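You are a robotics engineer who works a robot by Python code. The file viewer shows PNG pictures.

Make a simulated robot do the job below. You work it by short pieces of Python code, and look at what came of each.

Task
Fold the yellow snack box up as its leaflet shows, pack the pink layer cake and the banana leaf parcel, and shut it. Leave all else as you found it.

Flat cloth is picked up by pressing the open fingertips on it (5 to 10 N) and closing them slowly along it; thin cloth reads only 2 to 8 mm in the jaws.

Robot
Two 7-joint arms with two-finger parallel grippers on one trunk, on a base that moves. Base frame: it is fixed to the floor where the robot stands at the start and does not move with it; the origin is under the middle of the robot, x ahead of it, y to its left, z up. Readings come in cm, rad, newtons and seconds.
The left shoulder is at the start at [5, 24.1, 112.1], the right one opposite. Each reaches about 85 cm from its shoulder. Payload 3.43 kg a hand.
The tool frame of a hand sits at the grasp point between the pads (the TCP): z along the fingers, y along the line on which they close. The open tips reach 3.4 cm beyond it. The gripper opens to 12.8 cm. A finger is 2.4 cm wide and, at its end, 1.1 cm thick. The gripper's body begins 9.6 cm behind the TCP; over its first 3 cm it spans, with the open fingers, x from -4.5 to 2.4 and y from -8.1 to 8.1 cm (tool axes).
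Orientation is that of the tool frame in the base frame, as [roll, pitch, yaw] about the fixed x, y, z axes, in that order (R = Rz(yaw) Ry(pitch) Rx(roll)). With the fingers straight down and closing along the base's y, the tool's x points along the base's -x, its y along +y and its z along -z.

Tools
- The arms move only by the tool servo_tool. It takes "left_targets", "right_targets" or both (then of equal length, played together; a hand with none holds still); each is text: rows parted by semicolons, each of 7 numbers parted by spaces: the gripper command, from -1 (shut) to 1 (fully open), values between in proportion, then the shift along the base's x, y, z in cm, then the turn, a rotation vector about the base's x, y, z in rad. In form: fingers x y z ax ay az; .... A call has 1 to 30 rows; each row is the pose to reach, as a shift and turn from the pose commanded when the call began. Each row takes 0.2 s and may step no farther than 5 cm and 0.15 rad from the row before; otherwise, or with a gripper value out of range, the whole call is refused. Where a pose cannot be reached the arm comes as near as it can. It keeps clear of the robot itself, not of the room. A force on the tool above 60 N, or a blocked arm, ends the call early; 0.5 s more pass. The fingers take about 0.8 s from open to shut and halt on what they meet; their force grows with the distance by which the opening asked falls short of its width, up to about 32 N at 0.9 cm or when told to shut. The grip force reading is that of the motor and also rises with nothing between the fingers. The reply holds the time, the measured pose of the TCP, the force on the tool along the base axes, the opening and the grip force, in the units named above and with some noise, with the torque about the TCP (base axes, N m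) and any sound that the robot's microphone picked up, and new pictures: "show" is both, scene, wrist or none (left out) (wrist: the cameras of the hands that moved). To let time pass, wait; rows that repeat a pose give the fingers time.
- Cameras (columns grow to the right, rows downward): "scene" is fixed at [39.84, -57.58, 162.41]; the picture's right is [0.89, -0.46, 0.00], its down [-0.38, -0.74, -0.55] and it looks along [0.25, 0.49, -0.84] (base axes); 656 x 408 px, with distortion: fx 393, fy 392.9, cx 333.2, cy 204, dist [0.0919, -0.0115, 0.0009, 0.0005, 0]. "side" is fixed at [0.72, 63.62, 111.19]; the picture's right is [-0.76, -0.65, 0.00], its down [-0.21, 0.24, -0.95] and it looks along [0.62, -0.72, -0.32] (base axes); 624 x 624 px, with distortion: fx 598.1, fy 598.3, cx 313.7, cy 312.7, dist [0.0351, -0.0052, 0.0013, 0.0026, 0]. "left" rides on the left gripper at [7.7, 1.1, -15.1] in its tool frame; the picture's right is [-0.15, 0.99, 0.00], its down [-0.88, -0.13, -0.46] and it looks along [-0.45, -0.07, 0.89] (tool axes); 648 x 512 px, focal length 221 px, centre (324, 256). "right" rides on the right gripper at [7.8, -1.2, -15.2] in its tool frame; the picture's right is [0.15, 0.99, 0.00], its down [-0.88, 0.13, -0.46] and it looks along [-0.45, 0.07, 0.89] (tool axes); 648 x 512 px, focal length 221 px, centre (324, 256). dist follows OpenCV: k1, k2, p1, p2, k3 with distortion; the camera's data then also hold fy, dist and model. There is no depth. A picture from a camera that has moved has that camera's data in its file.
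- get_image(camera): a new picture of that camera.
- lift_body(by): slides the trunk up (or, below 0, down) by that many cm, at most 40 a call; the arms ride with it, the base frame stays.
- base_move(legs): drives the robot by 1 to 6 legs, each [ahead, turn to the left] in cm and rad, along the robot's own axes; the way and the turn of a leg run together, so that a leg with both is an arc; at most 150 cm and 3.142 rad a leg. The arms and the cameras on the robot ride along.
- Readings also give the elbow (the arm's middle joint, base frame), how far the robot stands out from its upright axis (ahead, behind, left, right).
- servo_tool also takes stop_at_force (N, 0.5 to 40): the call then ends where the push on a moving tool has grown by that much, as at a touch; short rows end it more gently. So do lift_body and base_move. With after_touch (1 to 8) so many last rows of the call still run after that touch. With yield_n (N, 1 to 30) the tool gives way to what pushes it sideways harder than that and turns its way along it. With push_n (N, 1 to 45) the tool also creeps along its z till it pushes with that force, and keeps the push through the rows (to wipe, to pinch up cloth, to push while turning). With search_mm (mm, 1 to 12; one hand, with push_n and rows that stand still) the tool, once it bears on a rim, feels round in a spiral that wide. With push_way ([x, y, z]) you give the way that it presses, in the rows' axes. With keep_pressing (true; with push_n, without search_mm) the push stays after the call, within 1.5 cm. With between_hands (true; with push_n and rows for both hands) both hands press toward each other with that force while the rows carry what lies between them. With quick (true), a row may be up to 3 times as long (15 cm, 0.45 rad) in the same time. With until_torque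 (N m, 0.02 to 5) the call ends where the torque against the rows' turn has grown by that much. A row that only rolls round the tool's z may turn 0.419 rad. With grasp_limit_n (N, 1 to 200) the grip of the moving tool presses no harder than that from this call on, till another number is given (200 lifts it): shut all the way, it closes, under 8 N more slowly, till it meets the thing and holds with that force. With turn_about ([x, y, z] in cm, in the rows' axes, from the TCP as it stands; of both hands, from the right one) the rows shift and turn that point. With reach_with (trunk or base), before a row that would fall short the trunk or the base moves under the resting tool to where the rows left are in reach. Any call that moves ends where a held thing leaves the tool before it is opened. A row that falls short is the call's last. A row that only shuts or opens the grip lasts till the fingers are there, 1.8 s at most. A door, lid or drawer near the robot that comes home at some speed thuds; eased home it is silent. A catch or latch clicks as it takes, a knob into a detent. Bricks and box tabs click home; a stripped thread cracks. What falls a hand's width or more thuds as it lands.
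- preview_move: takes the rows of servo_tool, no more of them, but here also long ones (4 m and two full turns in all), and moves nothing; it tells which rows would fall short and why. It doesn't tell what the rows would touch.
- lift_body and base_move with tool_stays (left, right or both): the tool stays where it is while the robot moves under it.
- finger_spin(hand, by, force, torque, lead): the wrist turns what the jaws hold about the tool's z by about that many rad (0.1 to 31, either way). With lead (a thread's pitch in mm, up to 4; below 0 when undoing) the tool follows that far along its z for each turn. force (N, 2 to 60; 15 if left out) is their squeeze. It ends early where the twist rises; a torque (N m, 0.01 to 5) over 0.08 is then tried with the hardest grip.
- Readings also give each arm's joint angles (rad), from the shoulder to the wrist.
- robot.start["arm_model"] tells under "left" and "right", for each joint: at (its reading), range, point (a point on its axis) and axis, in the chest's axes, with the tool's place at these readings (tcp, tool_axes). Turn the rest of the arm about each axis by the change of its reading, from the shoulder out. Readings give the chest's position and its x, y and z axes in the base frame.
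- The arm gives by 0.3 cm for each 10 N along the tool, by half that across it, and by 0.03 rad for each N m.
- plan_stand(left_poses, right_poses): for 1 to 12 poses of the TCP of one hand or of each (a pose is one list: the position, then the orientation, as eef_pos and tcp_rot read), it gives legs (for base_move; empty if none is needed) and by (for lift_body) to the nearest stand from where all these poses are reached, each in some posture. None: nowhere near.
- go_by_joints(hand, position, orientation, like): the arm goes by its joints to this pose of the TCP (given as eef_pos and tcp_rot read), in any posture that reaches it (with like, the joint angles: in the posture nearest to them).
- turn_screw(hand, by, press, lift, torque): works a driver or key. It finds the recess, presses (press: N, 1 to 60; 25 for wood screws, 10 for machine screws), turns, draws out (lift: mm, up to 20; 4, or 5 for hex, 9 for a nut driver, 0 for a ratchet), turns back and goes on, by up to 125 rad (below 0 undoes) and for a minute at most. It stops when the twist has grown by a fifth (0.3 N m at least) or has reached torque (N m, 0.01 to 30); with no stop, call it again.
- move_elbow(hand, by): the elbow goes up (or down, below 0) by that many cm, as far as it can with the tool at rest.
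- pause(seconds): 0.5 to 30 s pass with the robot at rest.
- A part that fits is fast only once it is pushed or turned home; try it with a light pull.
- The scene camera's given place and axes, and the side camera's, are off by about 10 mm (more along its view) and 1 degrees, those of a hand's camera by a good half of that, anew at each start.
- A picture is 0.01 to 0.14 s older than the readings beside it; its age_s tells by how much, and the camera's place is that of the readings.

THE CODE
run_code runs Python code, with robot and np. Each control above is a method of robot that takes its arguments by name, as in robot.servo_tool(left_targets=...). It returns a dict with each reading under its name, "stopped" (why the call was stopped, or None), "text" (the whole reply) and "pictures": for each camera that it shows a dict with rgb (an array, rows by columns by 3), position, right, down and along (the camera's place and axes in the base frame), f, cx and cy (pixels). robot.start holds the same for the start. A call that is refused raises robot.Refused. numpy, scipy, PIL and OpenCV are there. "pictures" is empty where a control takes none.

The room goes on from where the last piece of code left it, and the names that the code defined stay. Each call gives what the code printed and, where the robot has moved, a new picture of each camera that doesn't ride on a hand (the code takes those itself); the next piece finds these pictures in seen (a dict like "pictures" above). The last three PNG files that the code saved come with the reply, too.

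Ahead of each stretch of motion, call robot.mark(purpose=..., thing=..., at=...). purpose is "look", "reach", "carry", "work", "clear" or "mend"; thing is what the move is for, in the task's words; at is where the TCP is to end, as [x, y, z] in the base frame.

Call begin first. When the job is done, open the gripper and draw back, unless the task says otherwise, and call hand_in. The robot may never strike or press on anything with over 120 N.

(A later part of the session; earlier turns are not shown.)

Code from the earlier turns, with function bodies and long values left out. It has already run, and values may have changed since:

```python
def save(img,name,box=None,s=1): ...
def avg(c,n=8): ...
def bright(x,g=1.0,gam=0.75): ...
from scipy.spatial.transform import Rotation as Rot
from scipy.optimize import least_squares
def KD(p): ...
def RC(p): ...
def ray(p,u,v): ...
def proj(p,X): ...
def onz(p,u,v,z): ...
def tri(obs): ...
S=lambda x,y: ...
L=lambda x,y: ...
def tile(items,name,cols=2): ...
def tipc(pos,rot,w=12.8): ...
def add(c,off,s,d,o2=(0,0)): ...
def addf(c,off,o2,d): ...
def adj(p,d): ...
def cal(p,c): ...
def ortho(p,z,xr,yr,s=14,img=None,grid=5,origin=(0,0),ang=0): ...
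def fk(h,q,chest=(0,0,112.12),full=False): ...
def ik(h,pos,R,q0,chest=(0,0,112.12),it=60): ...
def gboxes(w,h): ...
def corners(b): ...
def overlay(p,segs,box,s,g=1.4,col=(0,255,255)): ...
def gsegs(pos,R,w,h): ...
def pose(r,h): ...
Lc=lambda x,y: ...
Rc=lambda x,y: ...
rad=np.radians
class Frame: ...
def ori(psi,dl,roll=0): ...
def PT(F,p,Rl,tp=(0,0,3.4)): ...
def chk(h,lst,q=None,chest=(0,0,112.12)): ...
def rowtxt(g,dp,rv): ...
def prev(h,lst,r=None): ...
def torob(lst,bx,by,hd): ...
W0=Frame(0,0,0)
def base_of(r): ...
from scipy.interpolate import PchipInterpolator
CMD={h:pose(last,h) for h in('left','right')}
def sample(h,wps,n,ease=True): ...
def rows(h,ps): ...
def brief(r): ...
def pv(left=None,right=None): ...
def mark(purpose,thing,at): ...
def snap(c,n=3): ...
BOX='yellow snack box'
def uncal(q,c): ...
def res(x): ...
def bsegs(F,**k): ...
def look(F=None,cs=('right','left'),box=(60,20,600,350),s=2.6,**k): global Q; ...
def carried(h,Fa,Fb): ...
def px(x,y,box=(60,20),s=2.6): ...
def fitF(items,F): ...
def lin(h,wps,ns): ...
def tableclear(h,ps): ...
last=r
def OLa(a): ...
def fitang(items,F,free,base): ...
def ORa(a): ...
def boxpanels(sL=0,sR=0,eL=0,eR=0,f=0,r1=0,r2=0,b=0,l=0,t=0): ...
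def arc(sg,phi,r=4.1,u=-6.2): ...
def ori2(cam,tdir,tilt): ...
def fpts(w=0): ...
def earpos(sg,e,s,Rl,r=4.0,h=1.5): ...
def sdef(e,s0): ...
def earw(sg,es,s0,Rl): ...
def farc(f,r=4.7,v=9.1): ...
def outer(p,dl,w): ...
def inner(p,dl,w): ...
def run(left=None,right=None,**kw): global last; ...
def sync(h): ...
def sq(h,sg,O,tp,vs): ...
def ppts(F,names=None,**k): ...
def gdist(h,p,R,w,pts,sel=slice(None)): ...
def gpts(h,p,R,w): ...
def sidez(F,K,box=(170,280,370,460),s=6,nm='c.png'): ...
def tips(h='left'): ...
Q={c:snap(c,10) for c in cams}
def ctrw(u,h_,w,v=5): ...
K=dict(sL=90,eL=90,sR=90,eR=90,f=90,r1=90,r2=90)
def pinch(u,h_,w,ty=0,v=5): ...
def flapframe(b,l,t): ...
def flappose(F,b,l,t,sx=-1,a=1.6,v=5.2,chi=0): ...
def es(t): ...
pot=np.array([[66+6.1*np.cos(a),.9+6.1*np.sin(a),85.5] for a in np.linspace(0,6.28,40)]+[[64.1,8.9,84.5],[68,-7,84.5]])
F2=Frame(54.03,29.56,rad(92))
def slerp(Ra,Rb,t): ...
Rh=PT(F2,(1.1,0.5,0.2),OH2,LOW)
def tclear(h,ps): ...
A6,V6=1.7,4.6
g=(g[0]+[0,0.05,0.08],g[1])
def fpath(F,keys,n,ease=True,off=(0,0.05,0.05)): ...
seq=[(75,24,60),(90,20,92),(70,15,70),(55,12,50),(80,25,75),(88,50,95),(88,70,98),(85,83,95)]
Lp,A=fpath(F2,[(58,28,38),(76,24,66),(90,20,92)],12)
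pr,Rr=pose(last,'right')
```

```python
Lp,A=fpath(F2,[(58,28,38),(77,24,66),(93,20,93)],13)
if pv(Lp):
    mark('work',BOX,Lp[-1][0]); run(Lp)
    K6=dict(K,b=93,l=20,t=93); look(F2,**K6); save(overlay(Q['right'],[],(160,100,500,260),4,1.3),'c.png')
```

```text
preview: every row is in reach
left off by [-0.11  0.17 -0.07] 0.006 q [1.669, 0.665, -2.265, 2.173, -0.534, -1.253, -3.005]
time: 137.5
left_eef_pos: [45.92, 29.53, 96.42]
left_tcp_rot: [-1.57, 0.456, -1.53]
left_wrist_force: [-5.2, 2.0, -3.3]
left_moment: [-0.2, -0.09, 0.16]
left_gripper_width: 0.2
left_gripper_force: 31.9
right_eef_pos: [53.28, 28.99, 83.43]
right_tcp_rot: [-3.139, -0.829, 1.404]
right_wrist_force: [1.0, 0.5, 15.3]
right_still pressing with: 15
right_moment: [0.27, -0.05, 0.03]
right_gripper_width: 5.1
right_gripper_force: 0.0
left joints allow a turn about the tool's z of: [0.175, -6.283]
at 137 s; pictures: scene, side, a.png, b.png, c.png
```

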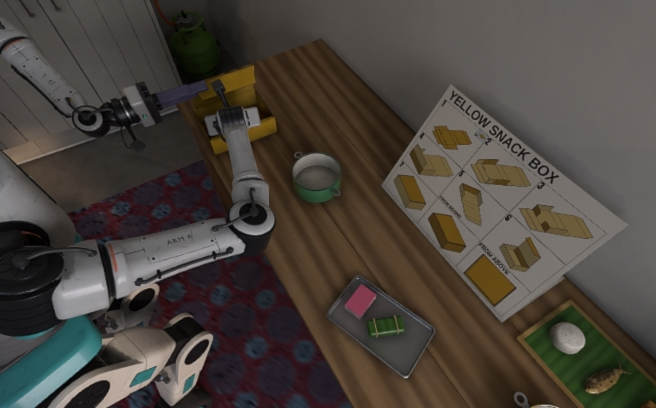

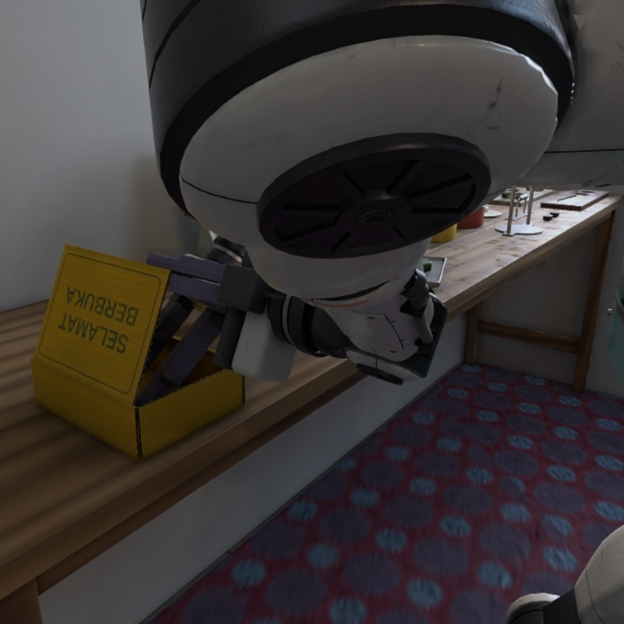

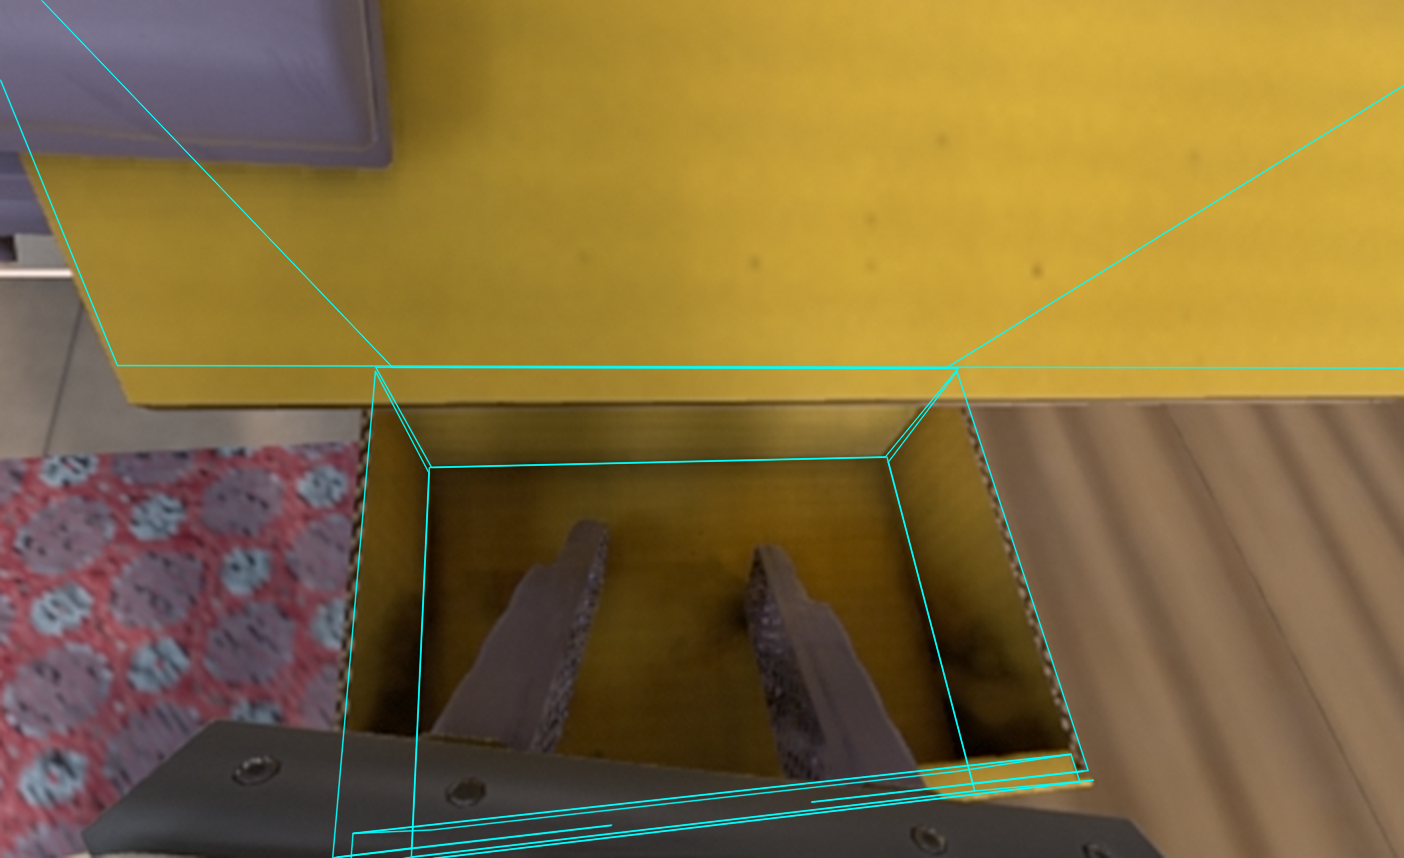

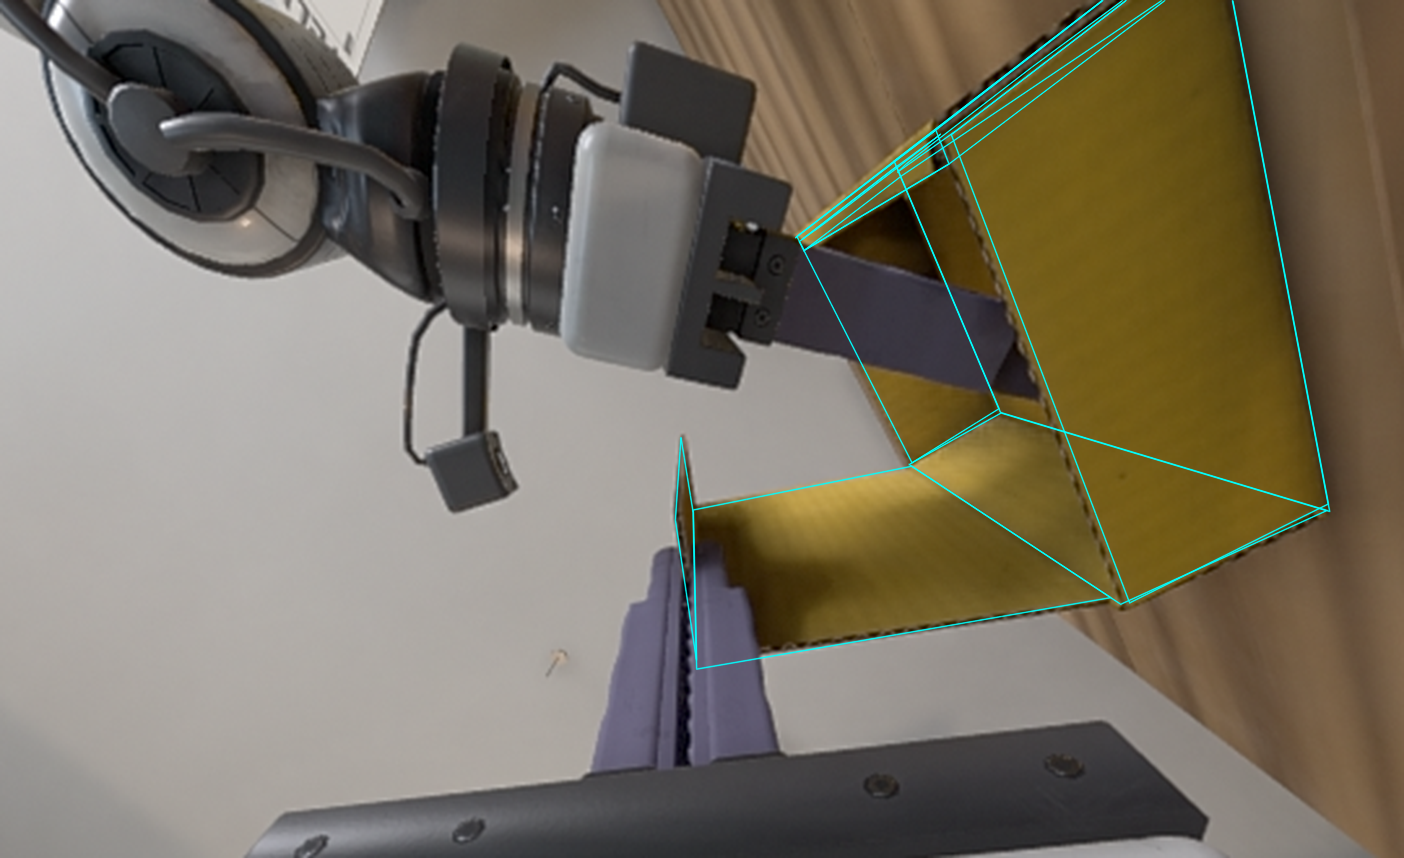

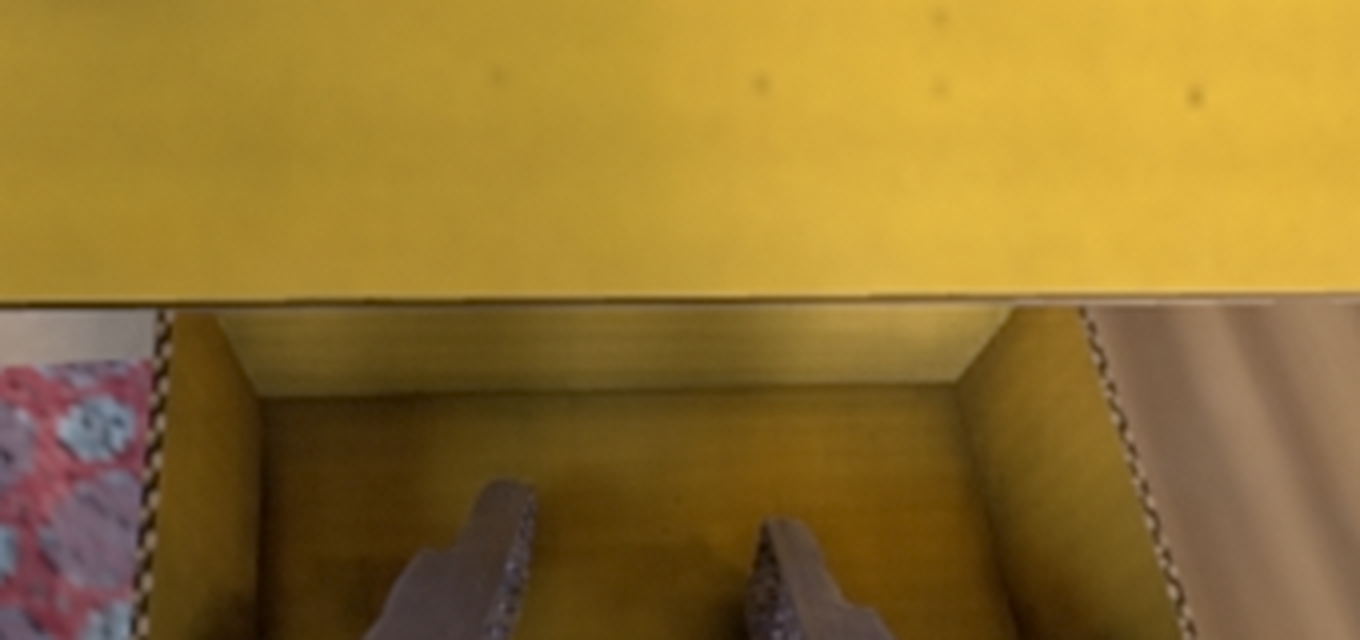

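```python
Lp,A=fpath(F2,[(93,20,93),(55,16,55)],13)
if pv(Lp):
    mark('work',BOX,Lp[-1][0]); run(Lp)
    K6=dict(K,b=55,l=16,t=55); look(F2,cs=('left',),**K6)
    sc=snap('scene',6); sd=snap('side',6)
    save(ortho(sc,82.05,(48,74),(-52,-24),s=36,grid=2),'b.png')
    save(overlay(sd,[],(360,240,460,300),12,1.4),'c.png')
```

```text
preview: every row is in reach
left off by [ 0.2  -0.08 -0.01] 0.01 q [1.44, 1.114, -1.897, 2.039, -0.75, -0.681, -1.606]
time: 140.5
left_eef_pos: [45.78, 42.28, 97.95]
left_tcp_rot: [-1.569, -0.935, -1.544]
left_wrist_force: [1.9, 0.4, -0.4]
left_moment: [-0.01, -0.04, -0.23]
left_gripper_width: 0.2
left_gripper_force: 31.6
right_eef_pos: [53.29, 28.95, 83.43]
right_tcp_rot: [-3.139, -0.829, 1.404]
right_wrist_force: [-1.4, -0.3, 16.7]
right_still pressing with: 15
right_moment: [0.28, -0.1, 0.03]
right_gripper_width: 5.1
right_gripper_force: 0.0
left joints allow a turn about the tool's z of: [1.745, -6.283]
at 141 s; pictures: scene, side, a.png, b.png, c.png
```

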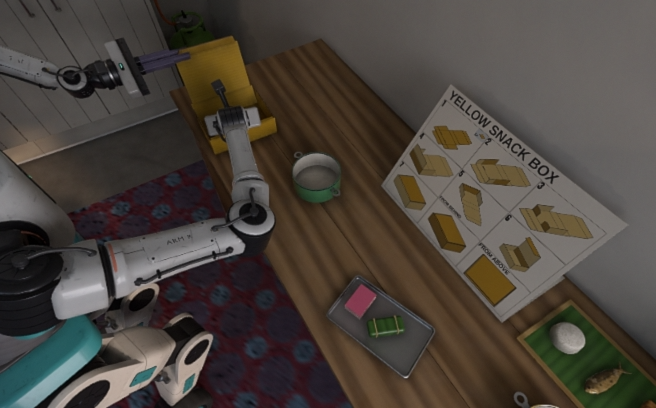

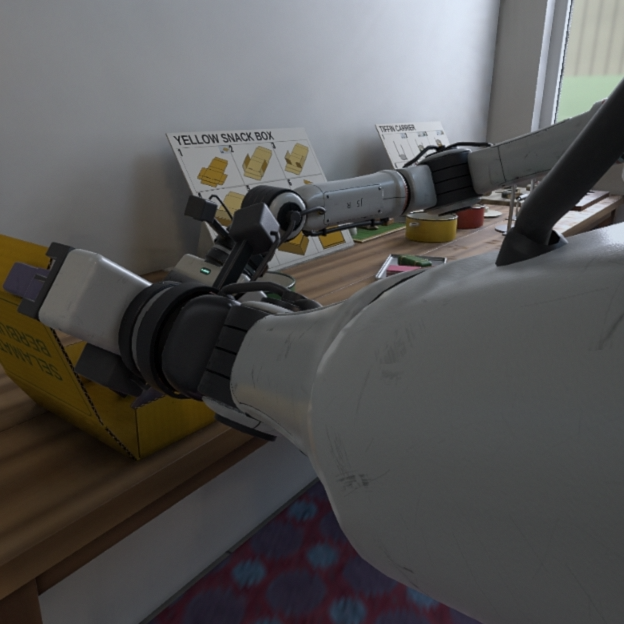

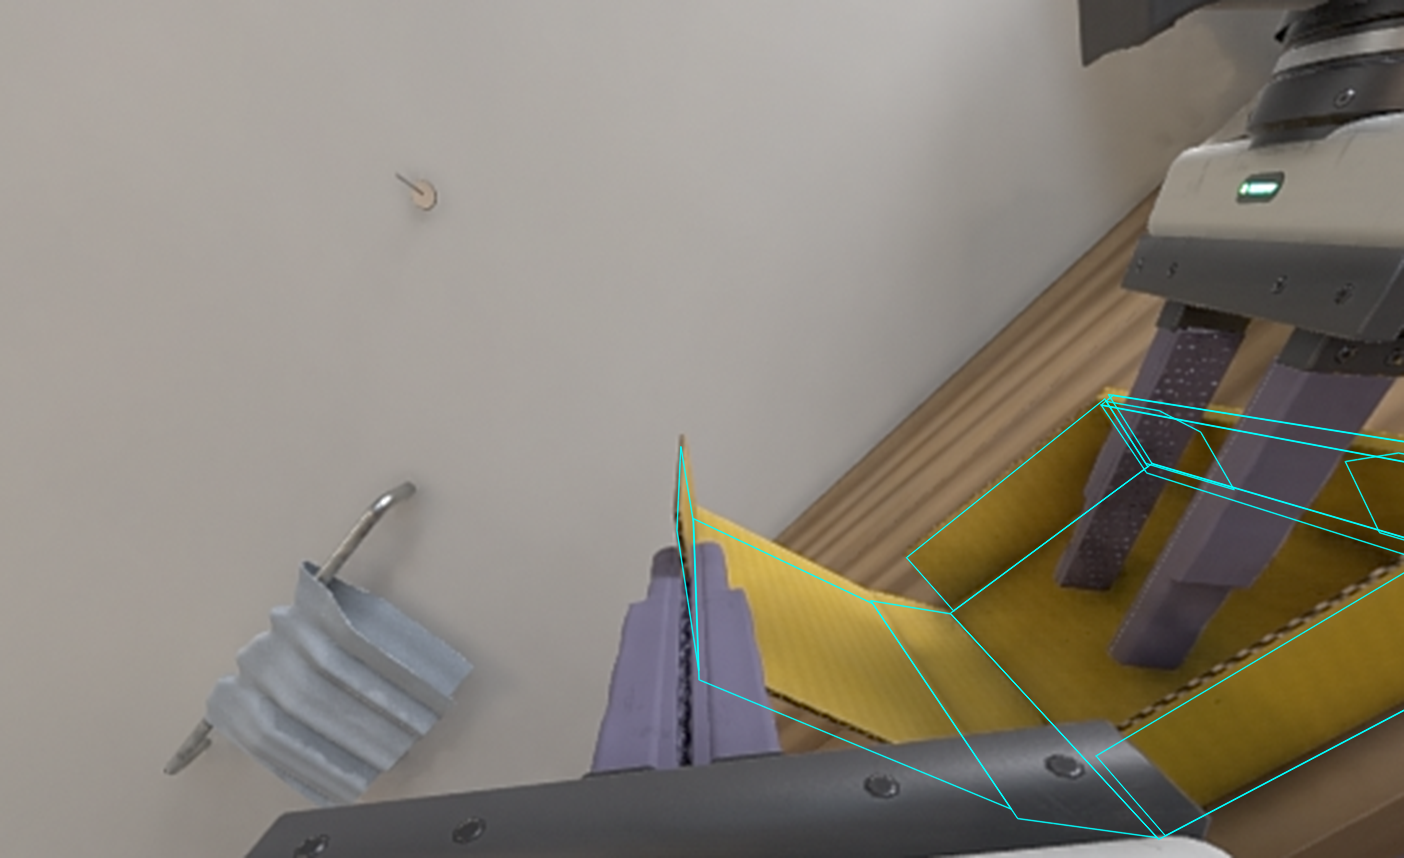

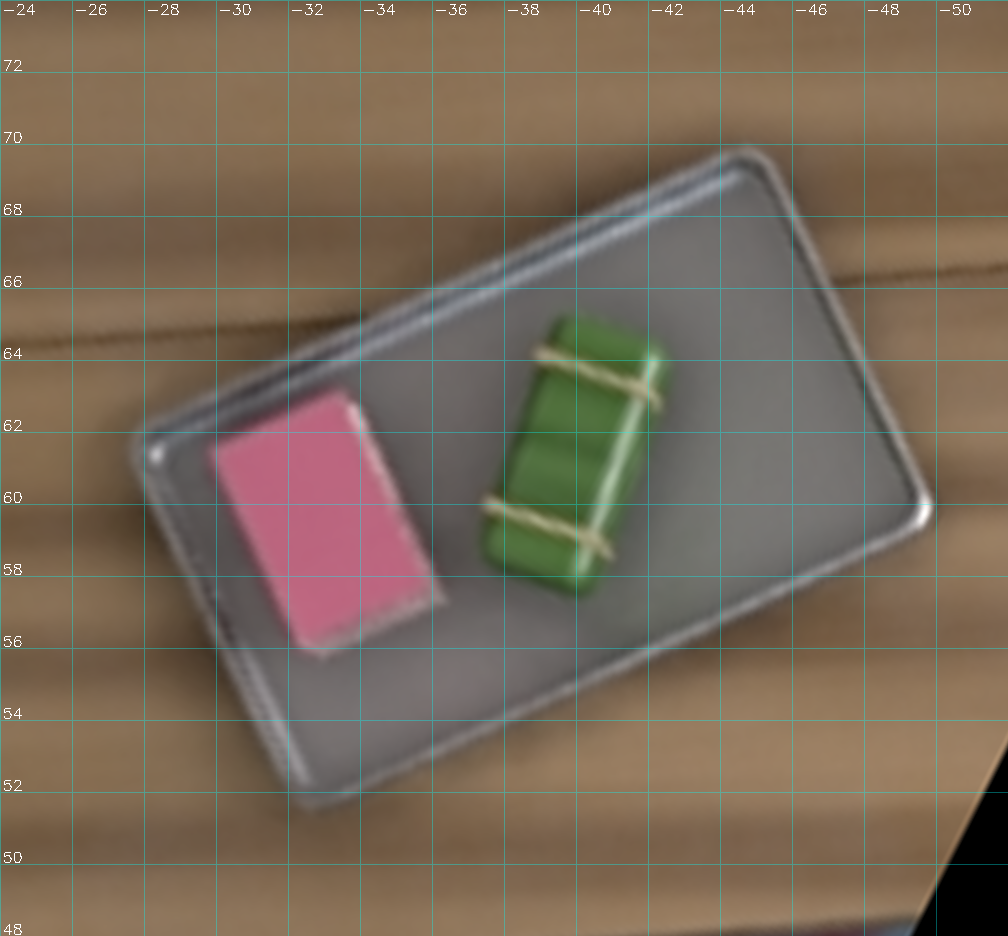

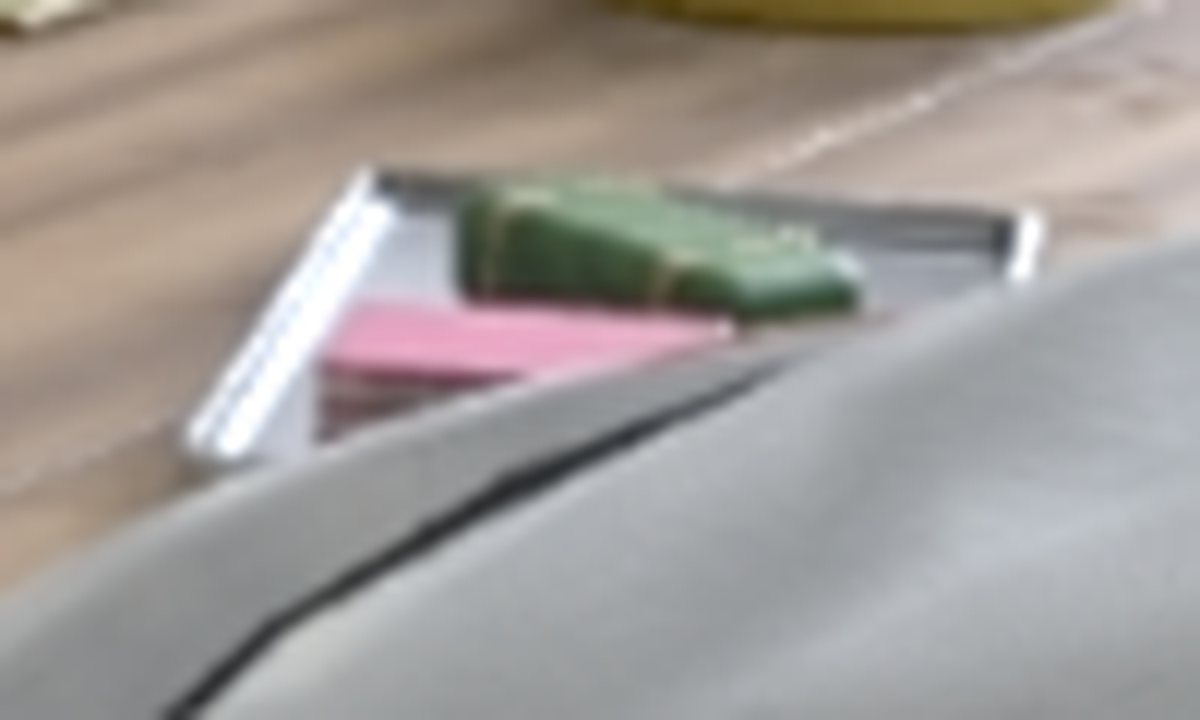

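```python
CMD['right']=(np.array([53.2,28.9,82.45]),Rot.from_euler('xyz',[-3.132,-.8,1.396]).as_matrix())
pl,Rl_=CMD['left']
pw=pl-6.6*Rl_[:,2]
Lp=[(pl,Rl_,3.5)]*2+[(pl+(pw-pl)*es(t),Rl_,3.5) for t in(1/3,2/3,1)]+[(pw,Rl_@Rot.from_euler('z',-np.pi*es(i/17)*.9999).as_matrix(),3.5) for i in range(1,18)]
OC=ori(24.5,75); cake=np.array([59.6,-32.9])
print(W0.o)
pre=PT(W0,(cake[0]-1.0,cake[1]-.45,86-W0.o[2]),OC)
pr,Rr=CMD['right']
Rp=sample('right',[(pr+[0,-3,8.5],slerp(Rr,OC,.12),5),(np.array([53,0,94.]),slerp(Rr,OC,.55),5),(*pre,5)],20)
Rp=[(pr,Rr,5)]*2+Rp
bp=ppts(F2,**K6)
print([float(gdist('right',*b,bp).min()) for b in Rp[:10]],min(gdist('right',*b,pot).min() for b in Rp))
if pv(Lp,Rp):
    mark('reach','pink layer cake',pre[0]); run(Lp,Rp); sync('right')
    look(F2,**K6)
```

```text
[ 0.  0. 80.]
[-0.5, -0.5, 1.2, 2.7, 3.6, 3.1, 3.1, 4.2, 6.9, 10.4] 6.2
preview: every row is in reach
left off by [-0.05 -0.09 -0.05] 0.007 q [1.035, 1.33, -1.522, 2.239, -0.819, -0.641, 1.438]
right off by [ 0.03 -0.2  -0.22] 0.005 q [1.3, 1.714, -1.325, 1.792, -1.562, 1.283, 0.08]
time: 146.4
left_eef_pos: [38.93, 42.04, 97.91]
left_tcp_rot: [1.559, 0.941, 1.598]
left_wrist_force: [-0.3, 0.4, 0.5]
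left_moment: [-0.08, 0.0, 0.01]
left_gripper_width: 3.47
left_gripper_force: 0.1
right_eef_pos: [57.83, -33.91, 89.06]
right_tcp_rot: [3.138, -0.258, 0.427]
right_wrist_force: [-0.1, 0.4, -0.8]
right_moment: [0.05, -0.02, 0.01]
right_gripper_width: 5.1
right_gripper_force: 0.0
left joints allow a turn about the tool's z of: [4.712, -4.189]
right joints allow a turn about the tool's z of: [2.793, -2.967]
at 146 s; pictures: scene, side, a.png, b.png
```

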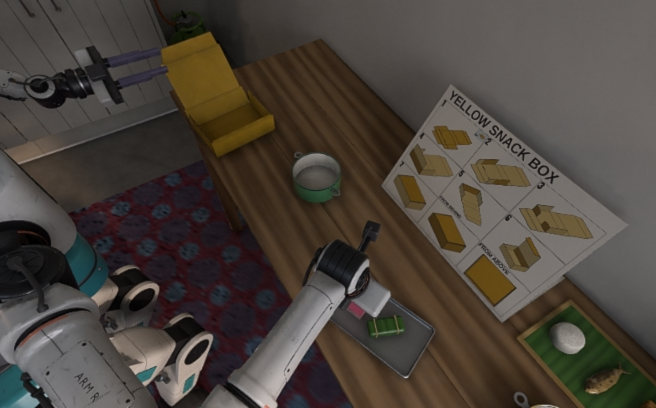

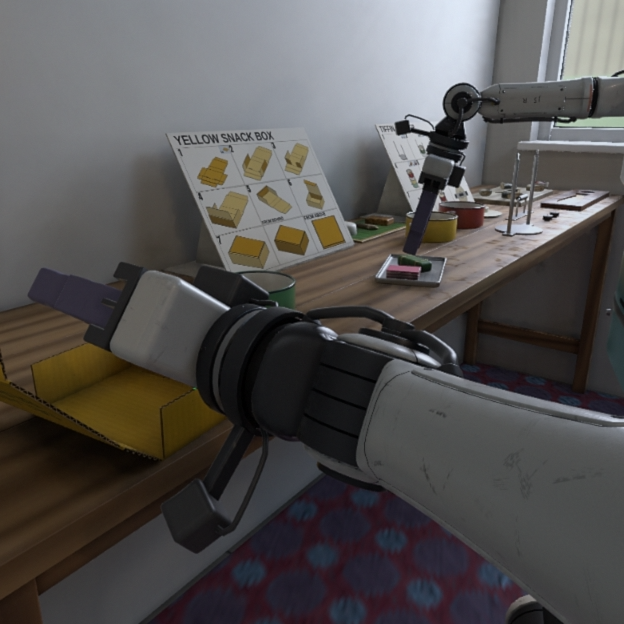

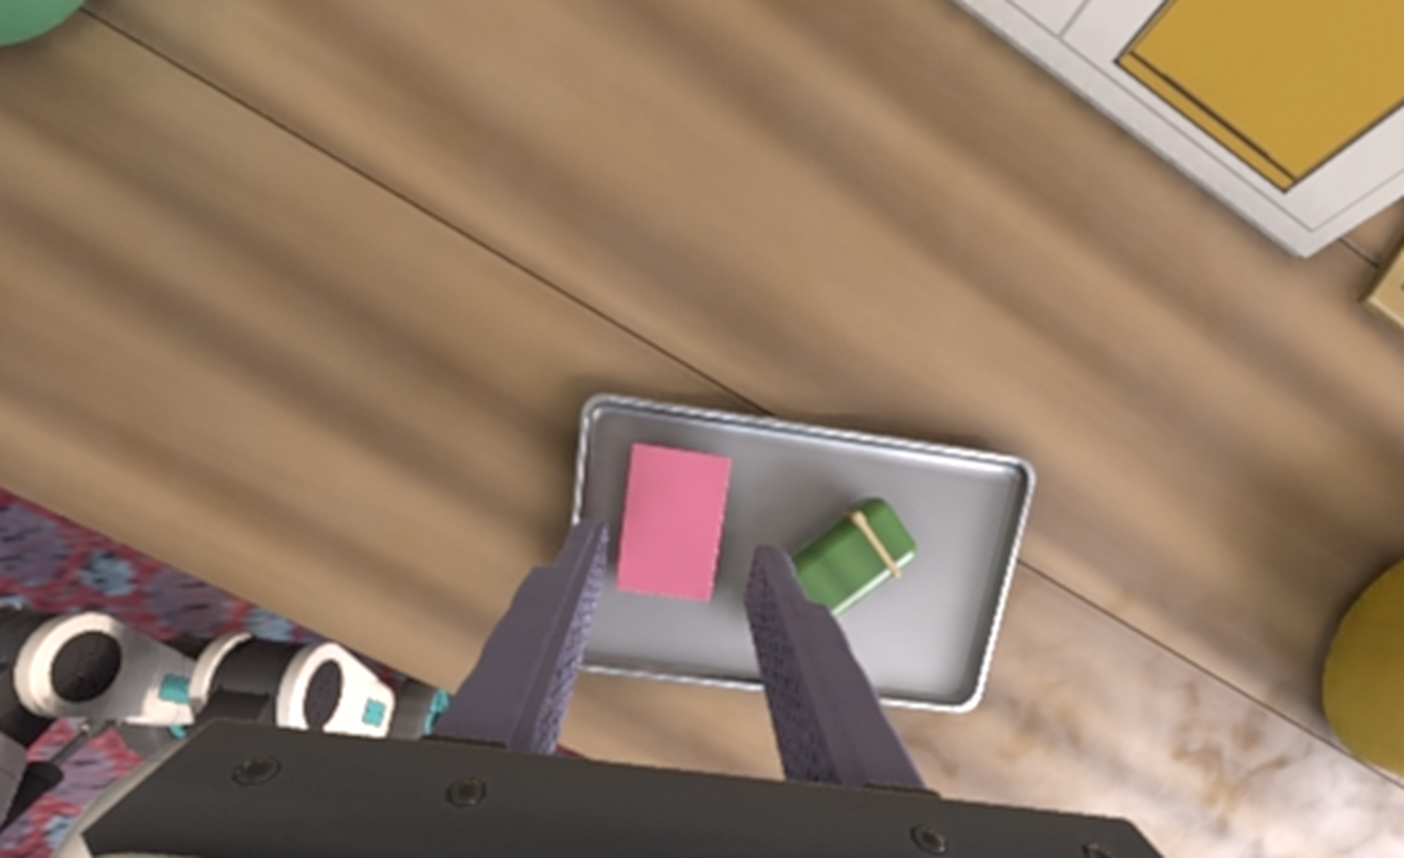

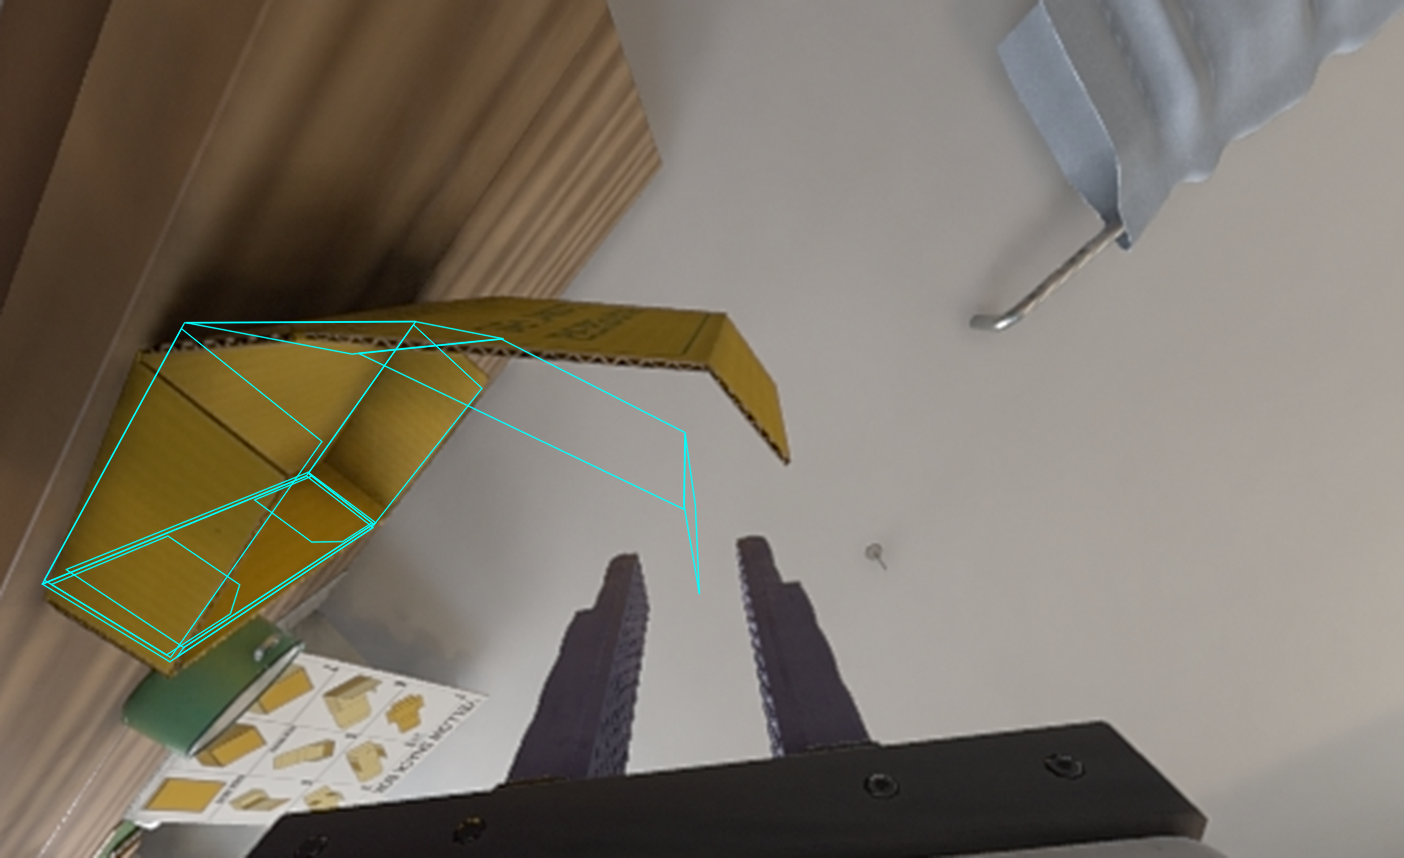

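```python
def fitall(items,F,free,base,fixF=False):
    def unpack(a):
        k=dict(base); k.update(dict(zip(free,a[3:]))); return (F if fixF else Frame(*a[:3])),k
    def rs(a):
        G,k=unpack(a); Pn=boxpanels(**k)
        return np.concatenate([proj(Q[c],G.w(Pn[n][i]))[0]-(px(*uv) if c in('left','right') else uv) for c,uv,n,i in items])
    s=least_squares(rs,[F.o[0],F.o[1],F.th]+[base[k] for k in free]); G,k=unpack(s.x)
    print(G.o,np.degrees(G.th).round(1),dict(zip(free,np.round(s.x[3:],1))),'res',np.round(s.fun,1)); return G,k
F3,K3=fitall([('left',(138,353),'floor',2),('left',(47,600),'floor',3),('left',(290,476),'sL',2),('left',(488,378),'sR',2),('left',(708,368),'lid',2),('left',(724,314),'lid',3),('left',(789,462),'flap',2),('left',(776,385),'flap',3),('left',(505,297),'back',3),('side',(162,460),'floor',2),('side',(160,407),'sL',2),('side',(32,365),'sR',2)],F2,['b','l','t'],K6)
save(overlay(Q['left'],bsegs(F3,**K3),(60,20,600,350),2.6,1.15),'a.png')
cs_=[(634,443),(732,458),(711,601),(615,589)]
old=[(61.50,-29.80),(63.17,-33.45),(57.63,-35.98),(56.03,-32.30)]
for uv,o in zip(cs_,old):
    print(onz(Q['right'],*px(*uv),82.05).round(2),tri([(Q['right'],*px(*uv)),(sc,*proj(sc,[*o,82.05])[0])]))
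save(ortho(snap('right',6),81.0,(48,74),(-52,-24),s=36,grid=2),'b.png')
sd=snap('side',6); C=np.array([[*o,82.05] for o in old]); T=np.array([[*o,80.95] for o in[(51.7,-32.3),(62.1,-27.5),(70.2,-44.7),(59.9,-49.7)]])
save(overlay(sd,[(C[i],C[i-1]) for i in range(4)]+[(T[i],T[i-1]) for i in range(4)]+[(C[i],C[i]-[0,0,1.9]) for i in(0,3)]+list(gsegs(*pose(last,'right'),5.1,'right'))[:48],(360,230,460,300),12,1.4),'c.png')
```

```text
[53.456 29.586 80.1  ] 99.5 {'b': np.float64(41.3), 'l': np.float64(6.6), 't': np.float64(43.6)} res [-1.3 -0.1 -1.7 -1.2 -2.8 -0.9 -0.9 -0.6 -3.6  0.3 -0.7  0.3 -0.4 -0.6 -0.7 -0.7 -0.7  1.  -1.9 -0.8 -2.2  1.1 -2.5 -0.1]
[ 61.22 -29.94  82.05] (array([ 61.237, -30.032,  82.849]), [array([ 0.6, -0.2]), array([-0.3, -0.1])])
[ 62.9  -33.59  82.05] (array([ 62.917, -33.584,  82.625]), [array([ 0.8, -0.5]), array([-0.4,  0. ])])
[ 57.47 -36.14  82.05] (array([ 57.526, -36.074,  82.449]), [array([ 0.2, -0.1]), array([-0.1, -0. ])])
[ 55.72 -32.39  82.05] (array([ 55.871, -32.425,  82.623]), [array([ 0.6, -0.1]), array([-0.3, -0.1])])
at 146 s; pictures: a.png, b.png, c.png
```

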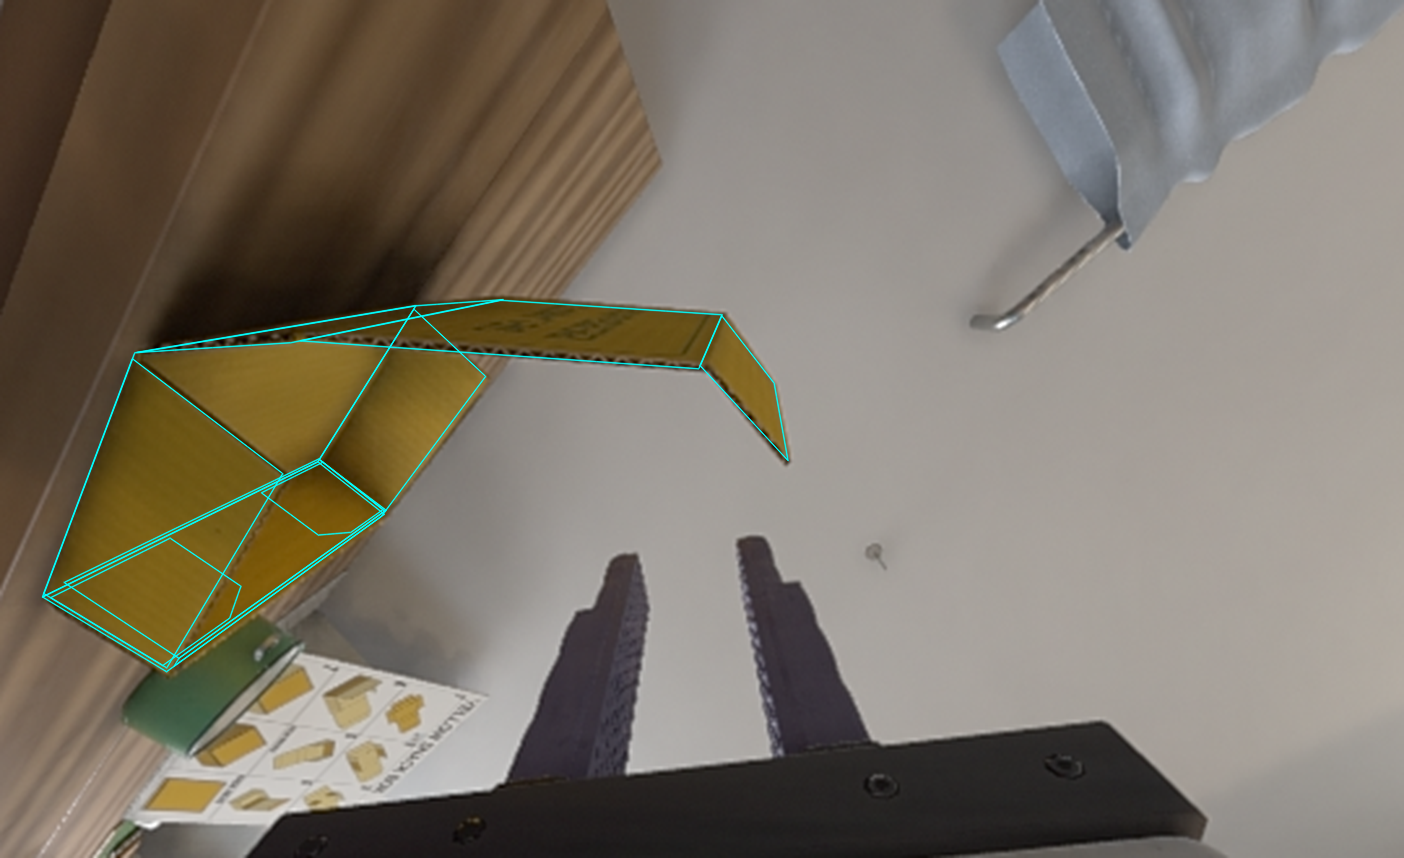

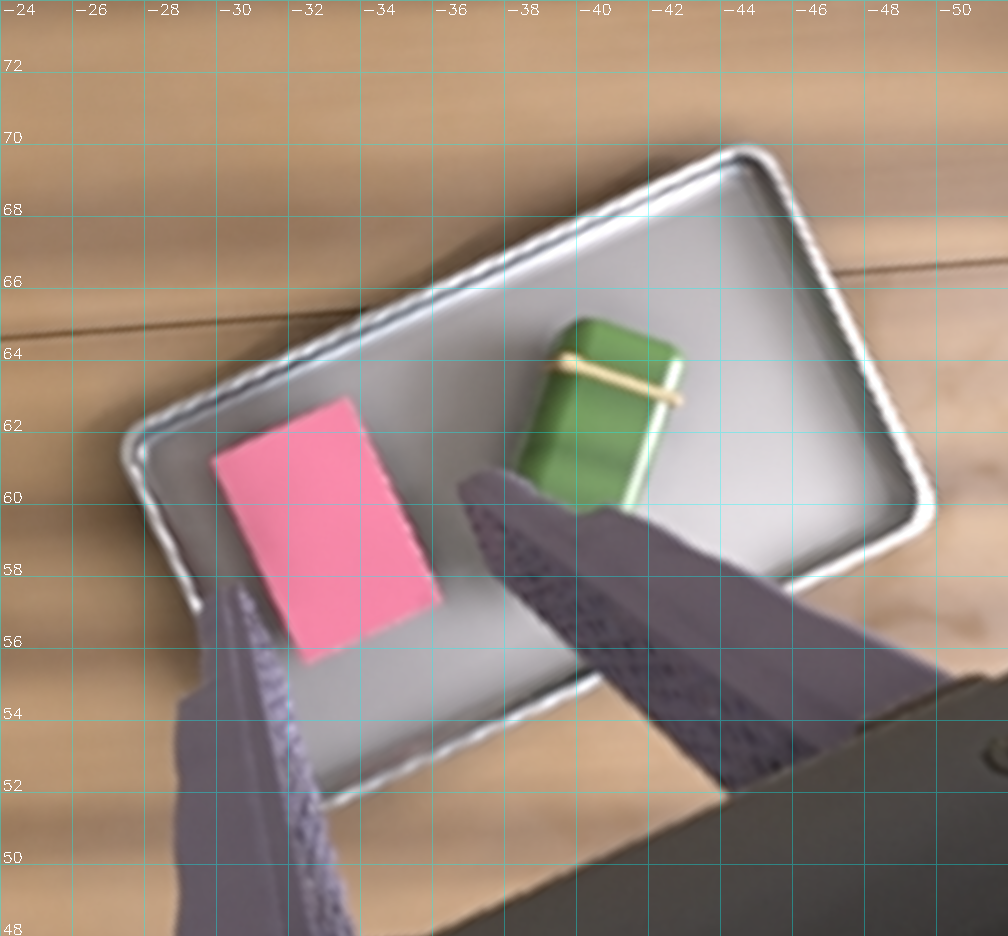

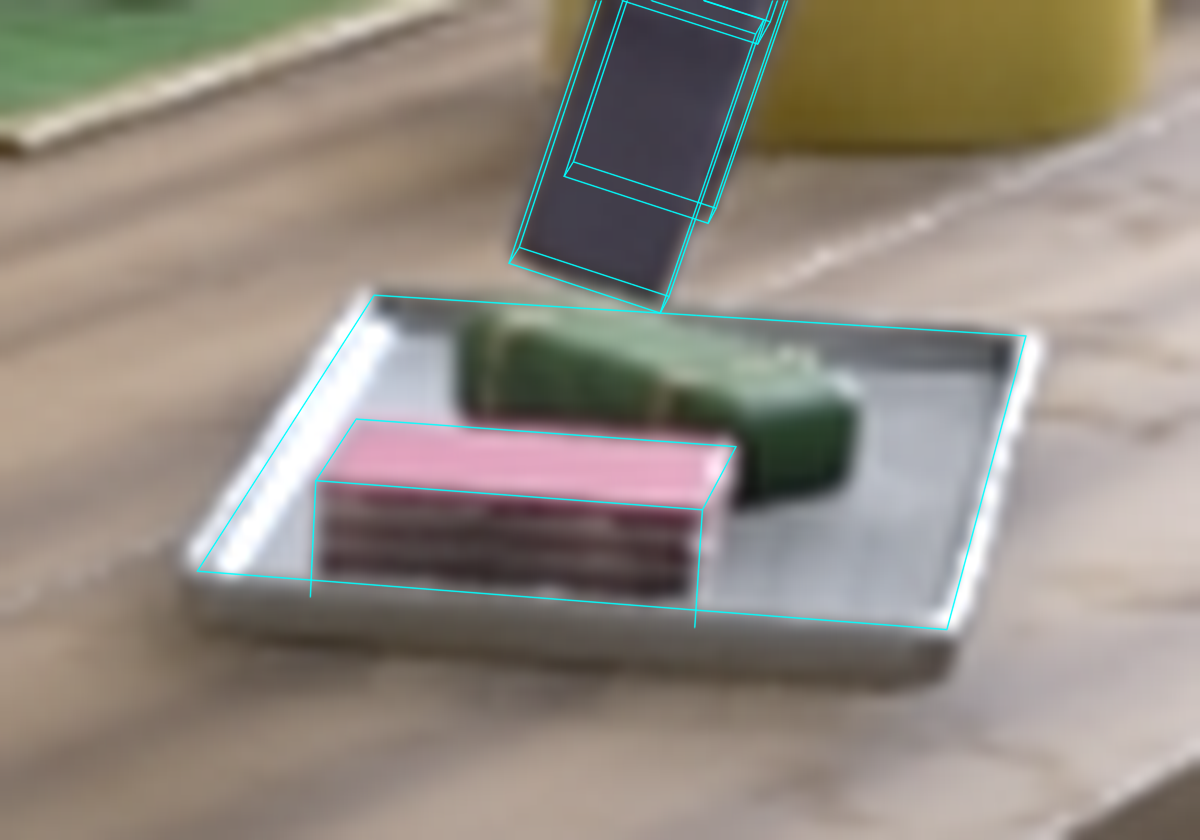

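```python
cake=np.array([59.36,-33.0])
gc=PT(W0,(cake[0]+.14,cake[1]+.06,.85),OC)
mark('reach','pink layer cake',gc[0])
Rp=sample('right',[(*gc,4.65)],5); Rp=[(p,R,4.65) for p,R,w in Rp]
run(right=Rp,stop_at_force=4)
if not last['stopped']:
    run(right=[(*gc,0)],grasp_limit_n=5)
look(None,cs=('right',)); save(overlay(snap('side',4),[],(360,230,460,300),10,1.4),'b.png')
```

```text
right off by [ 0.1  -0.06  0.16] 0.005 q [1.222, 1.669, -1.398, 1.759, -1.592, 1.129, 0.094]
time: 148.9
left_eef_pos: [38.93, 42.06, 97.91]
left_tcp_rot: [1.559, 0.941, 1.598]
left_wrist_force: [-0.7, -0.7, 0.2]
left_moment: [0.01, -0.02, 0.03]
left_gripper_width: 3.47
left_gripper_force: 0.0
right_eef_pos: [58.8, -33.36, 84.29]
right_tcp_rot: [-3.137, -0.264, 0.427]
right_wrist_force: [0.4, 0.1, -0.3]
right_moment: [-0.01, -0.01, -0.01]
right_gripper_width: 4.62
right_gripper_force: 0.0
right joints allow a turn about the tool's z of: [2.793, -2.967]
right off by [ 0.11 -0.05  0.15] 0.006 q [1.22, 1.67, -1.398, 1.759, -1.592, 1.127, 0.093]
time: 149.7
left_eef_pos: [38.93, 42.06, 97.9]
left_tcp_rot: [1.559, 0.941, 1.598]
left_wrist_force: [0.5, -1.2, -0.2]
left_mean force: [0.17, -0.12, 0.12]
left_moment: [0.0, 0.01, 0.0]
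left_gripper_width: 3.47
left_gripper_force: 0.1
right_eef_pos: [58.81, -33.35, 84.28]
right_tcp_rot: [-3.137, -0.266, 0.427]
right_wrist_force: [0.1, 0.7, 0.4]
right_mean force: [-0.15, 0.02, 0.03]
right_moment: [0.01, -0.03, 0.01]
right_gripper_width: 3.95
right_gripper_force: 8.8
right joints allow a turn about the tool's z of: [2.793, -2.967]
at 150 s; pictures: scene, side, a.png, b.png
```

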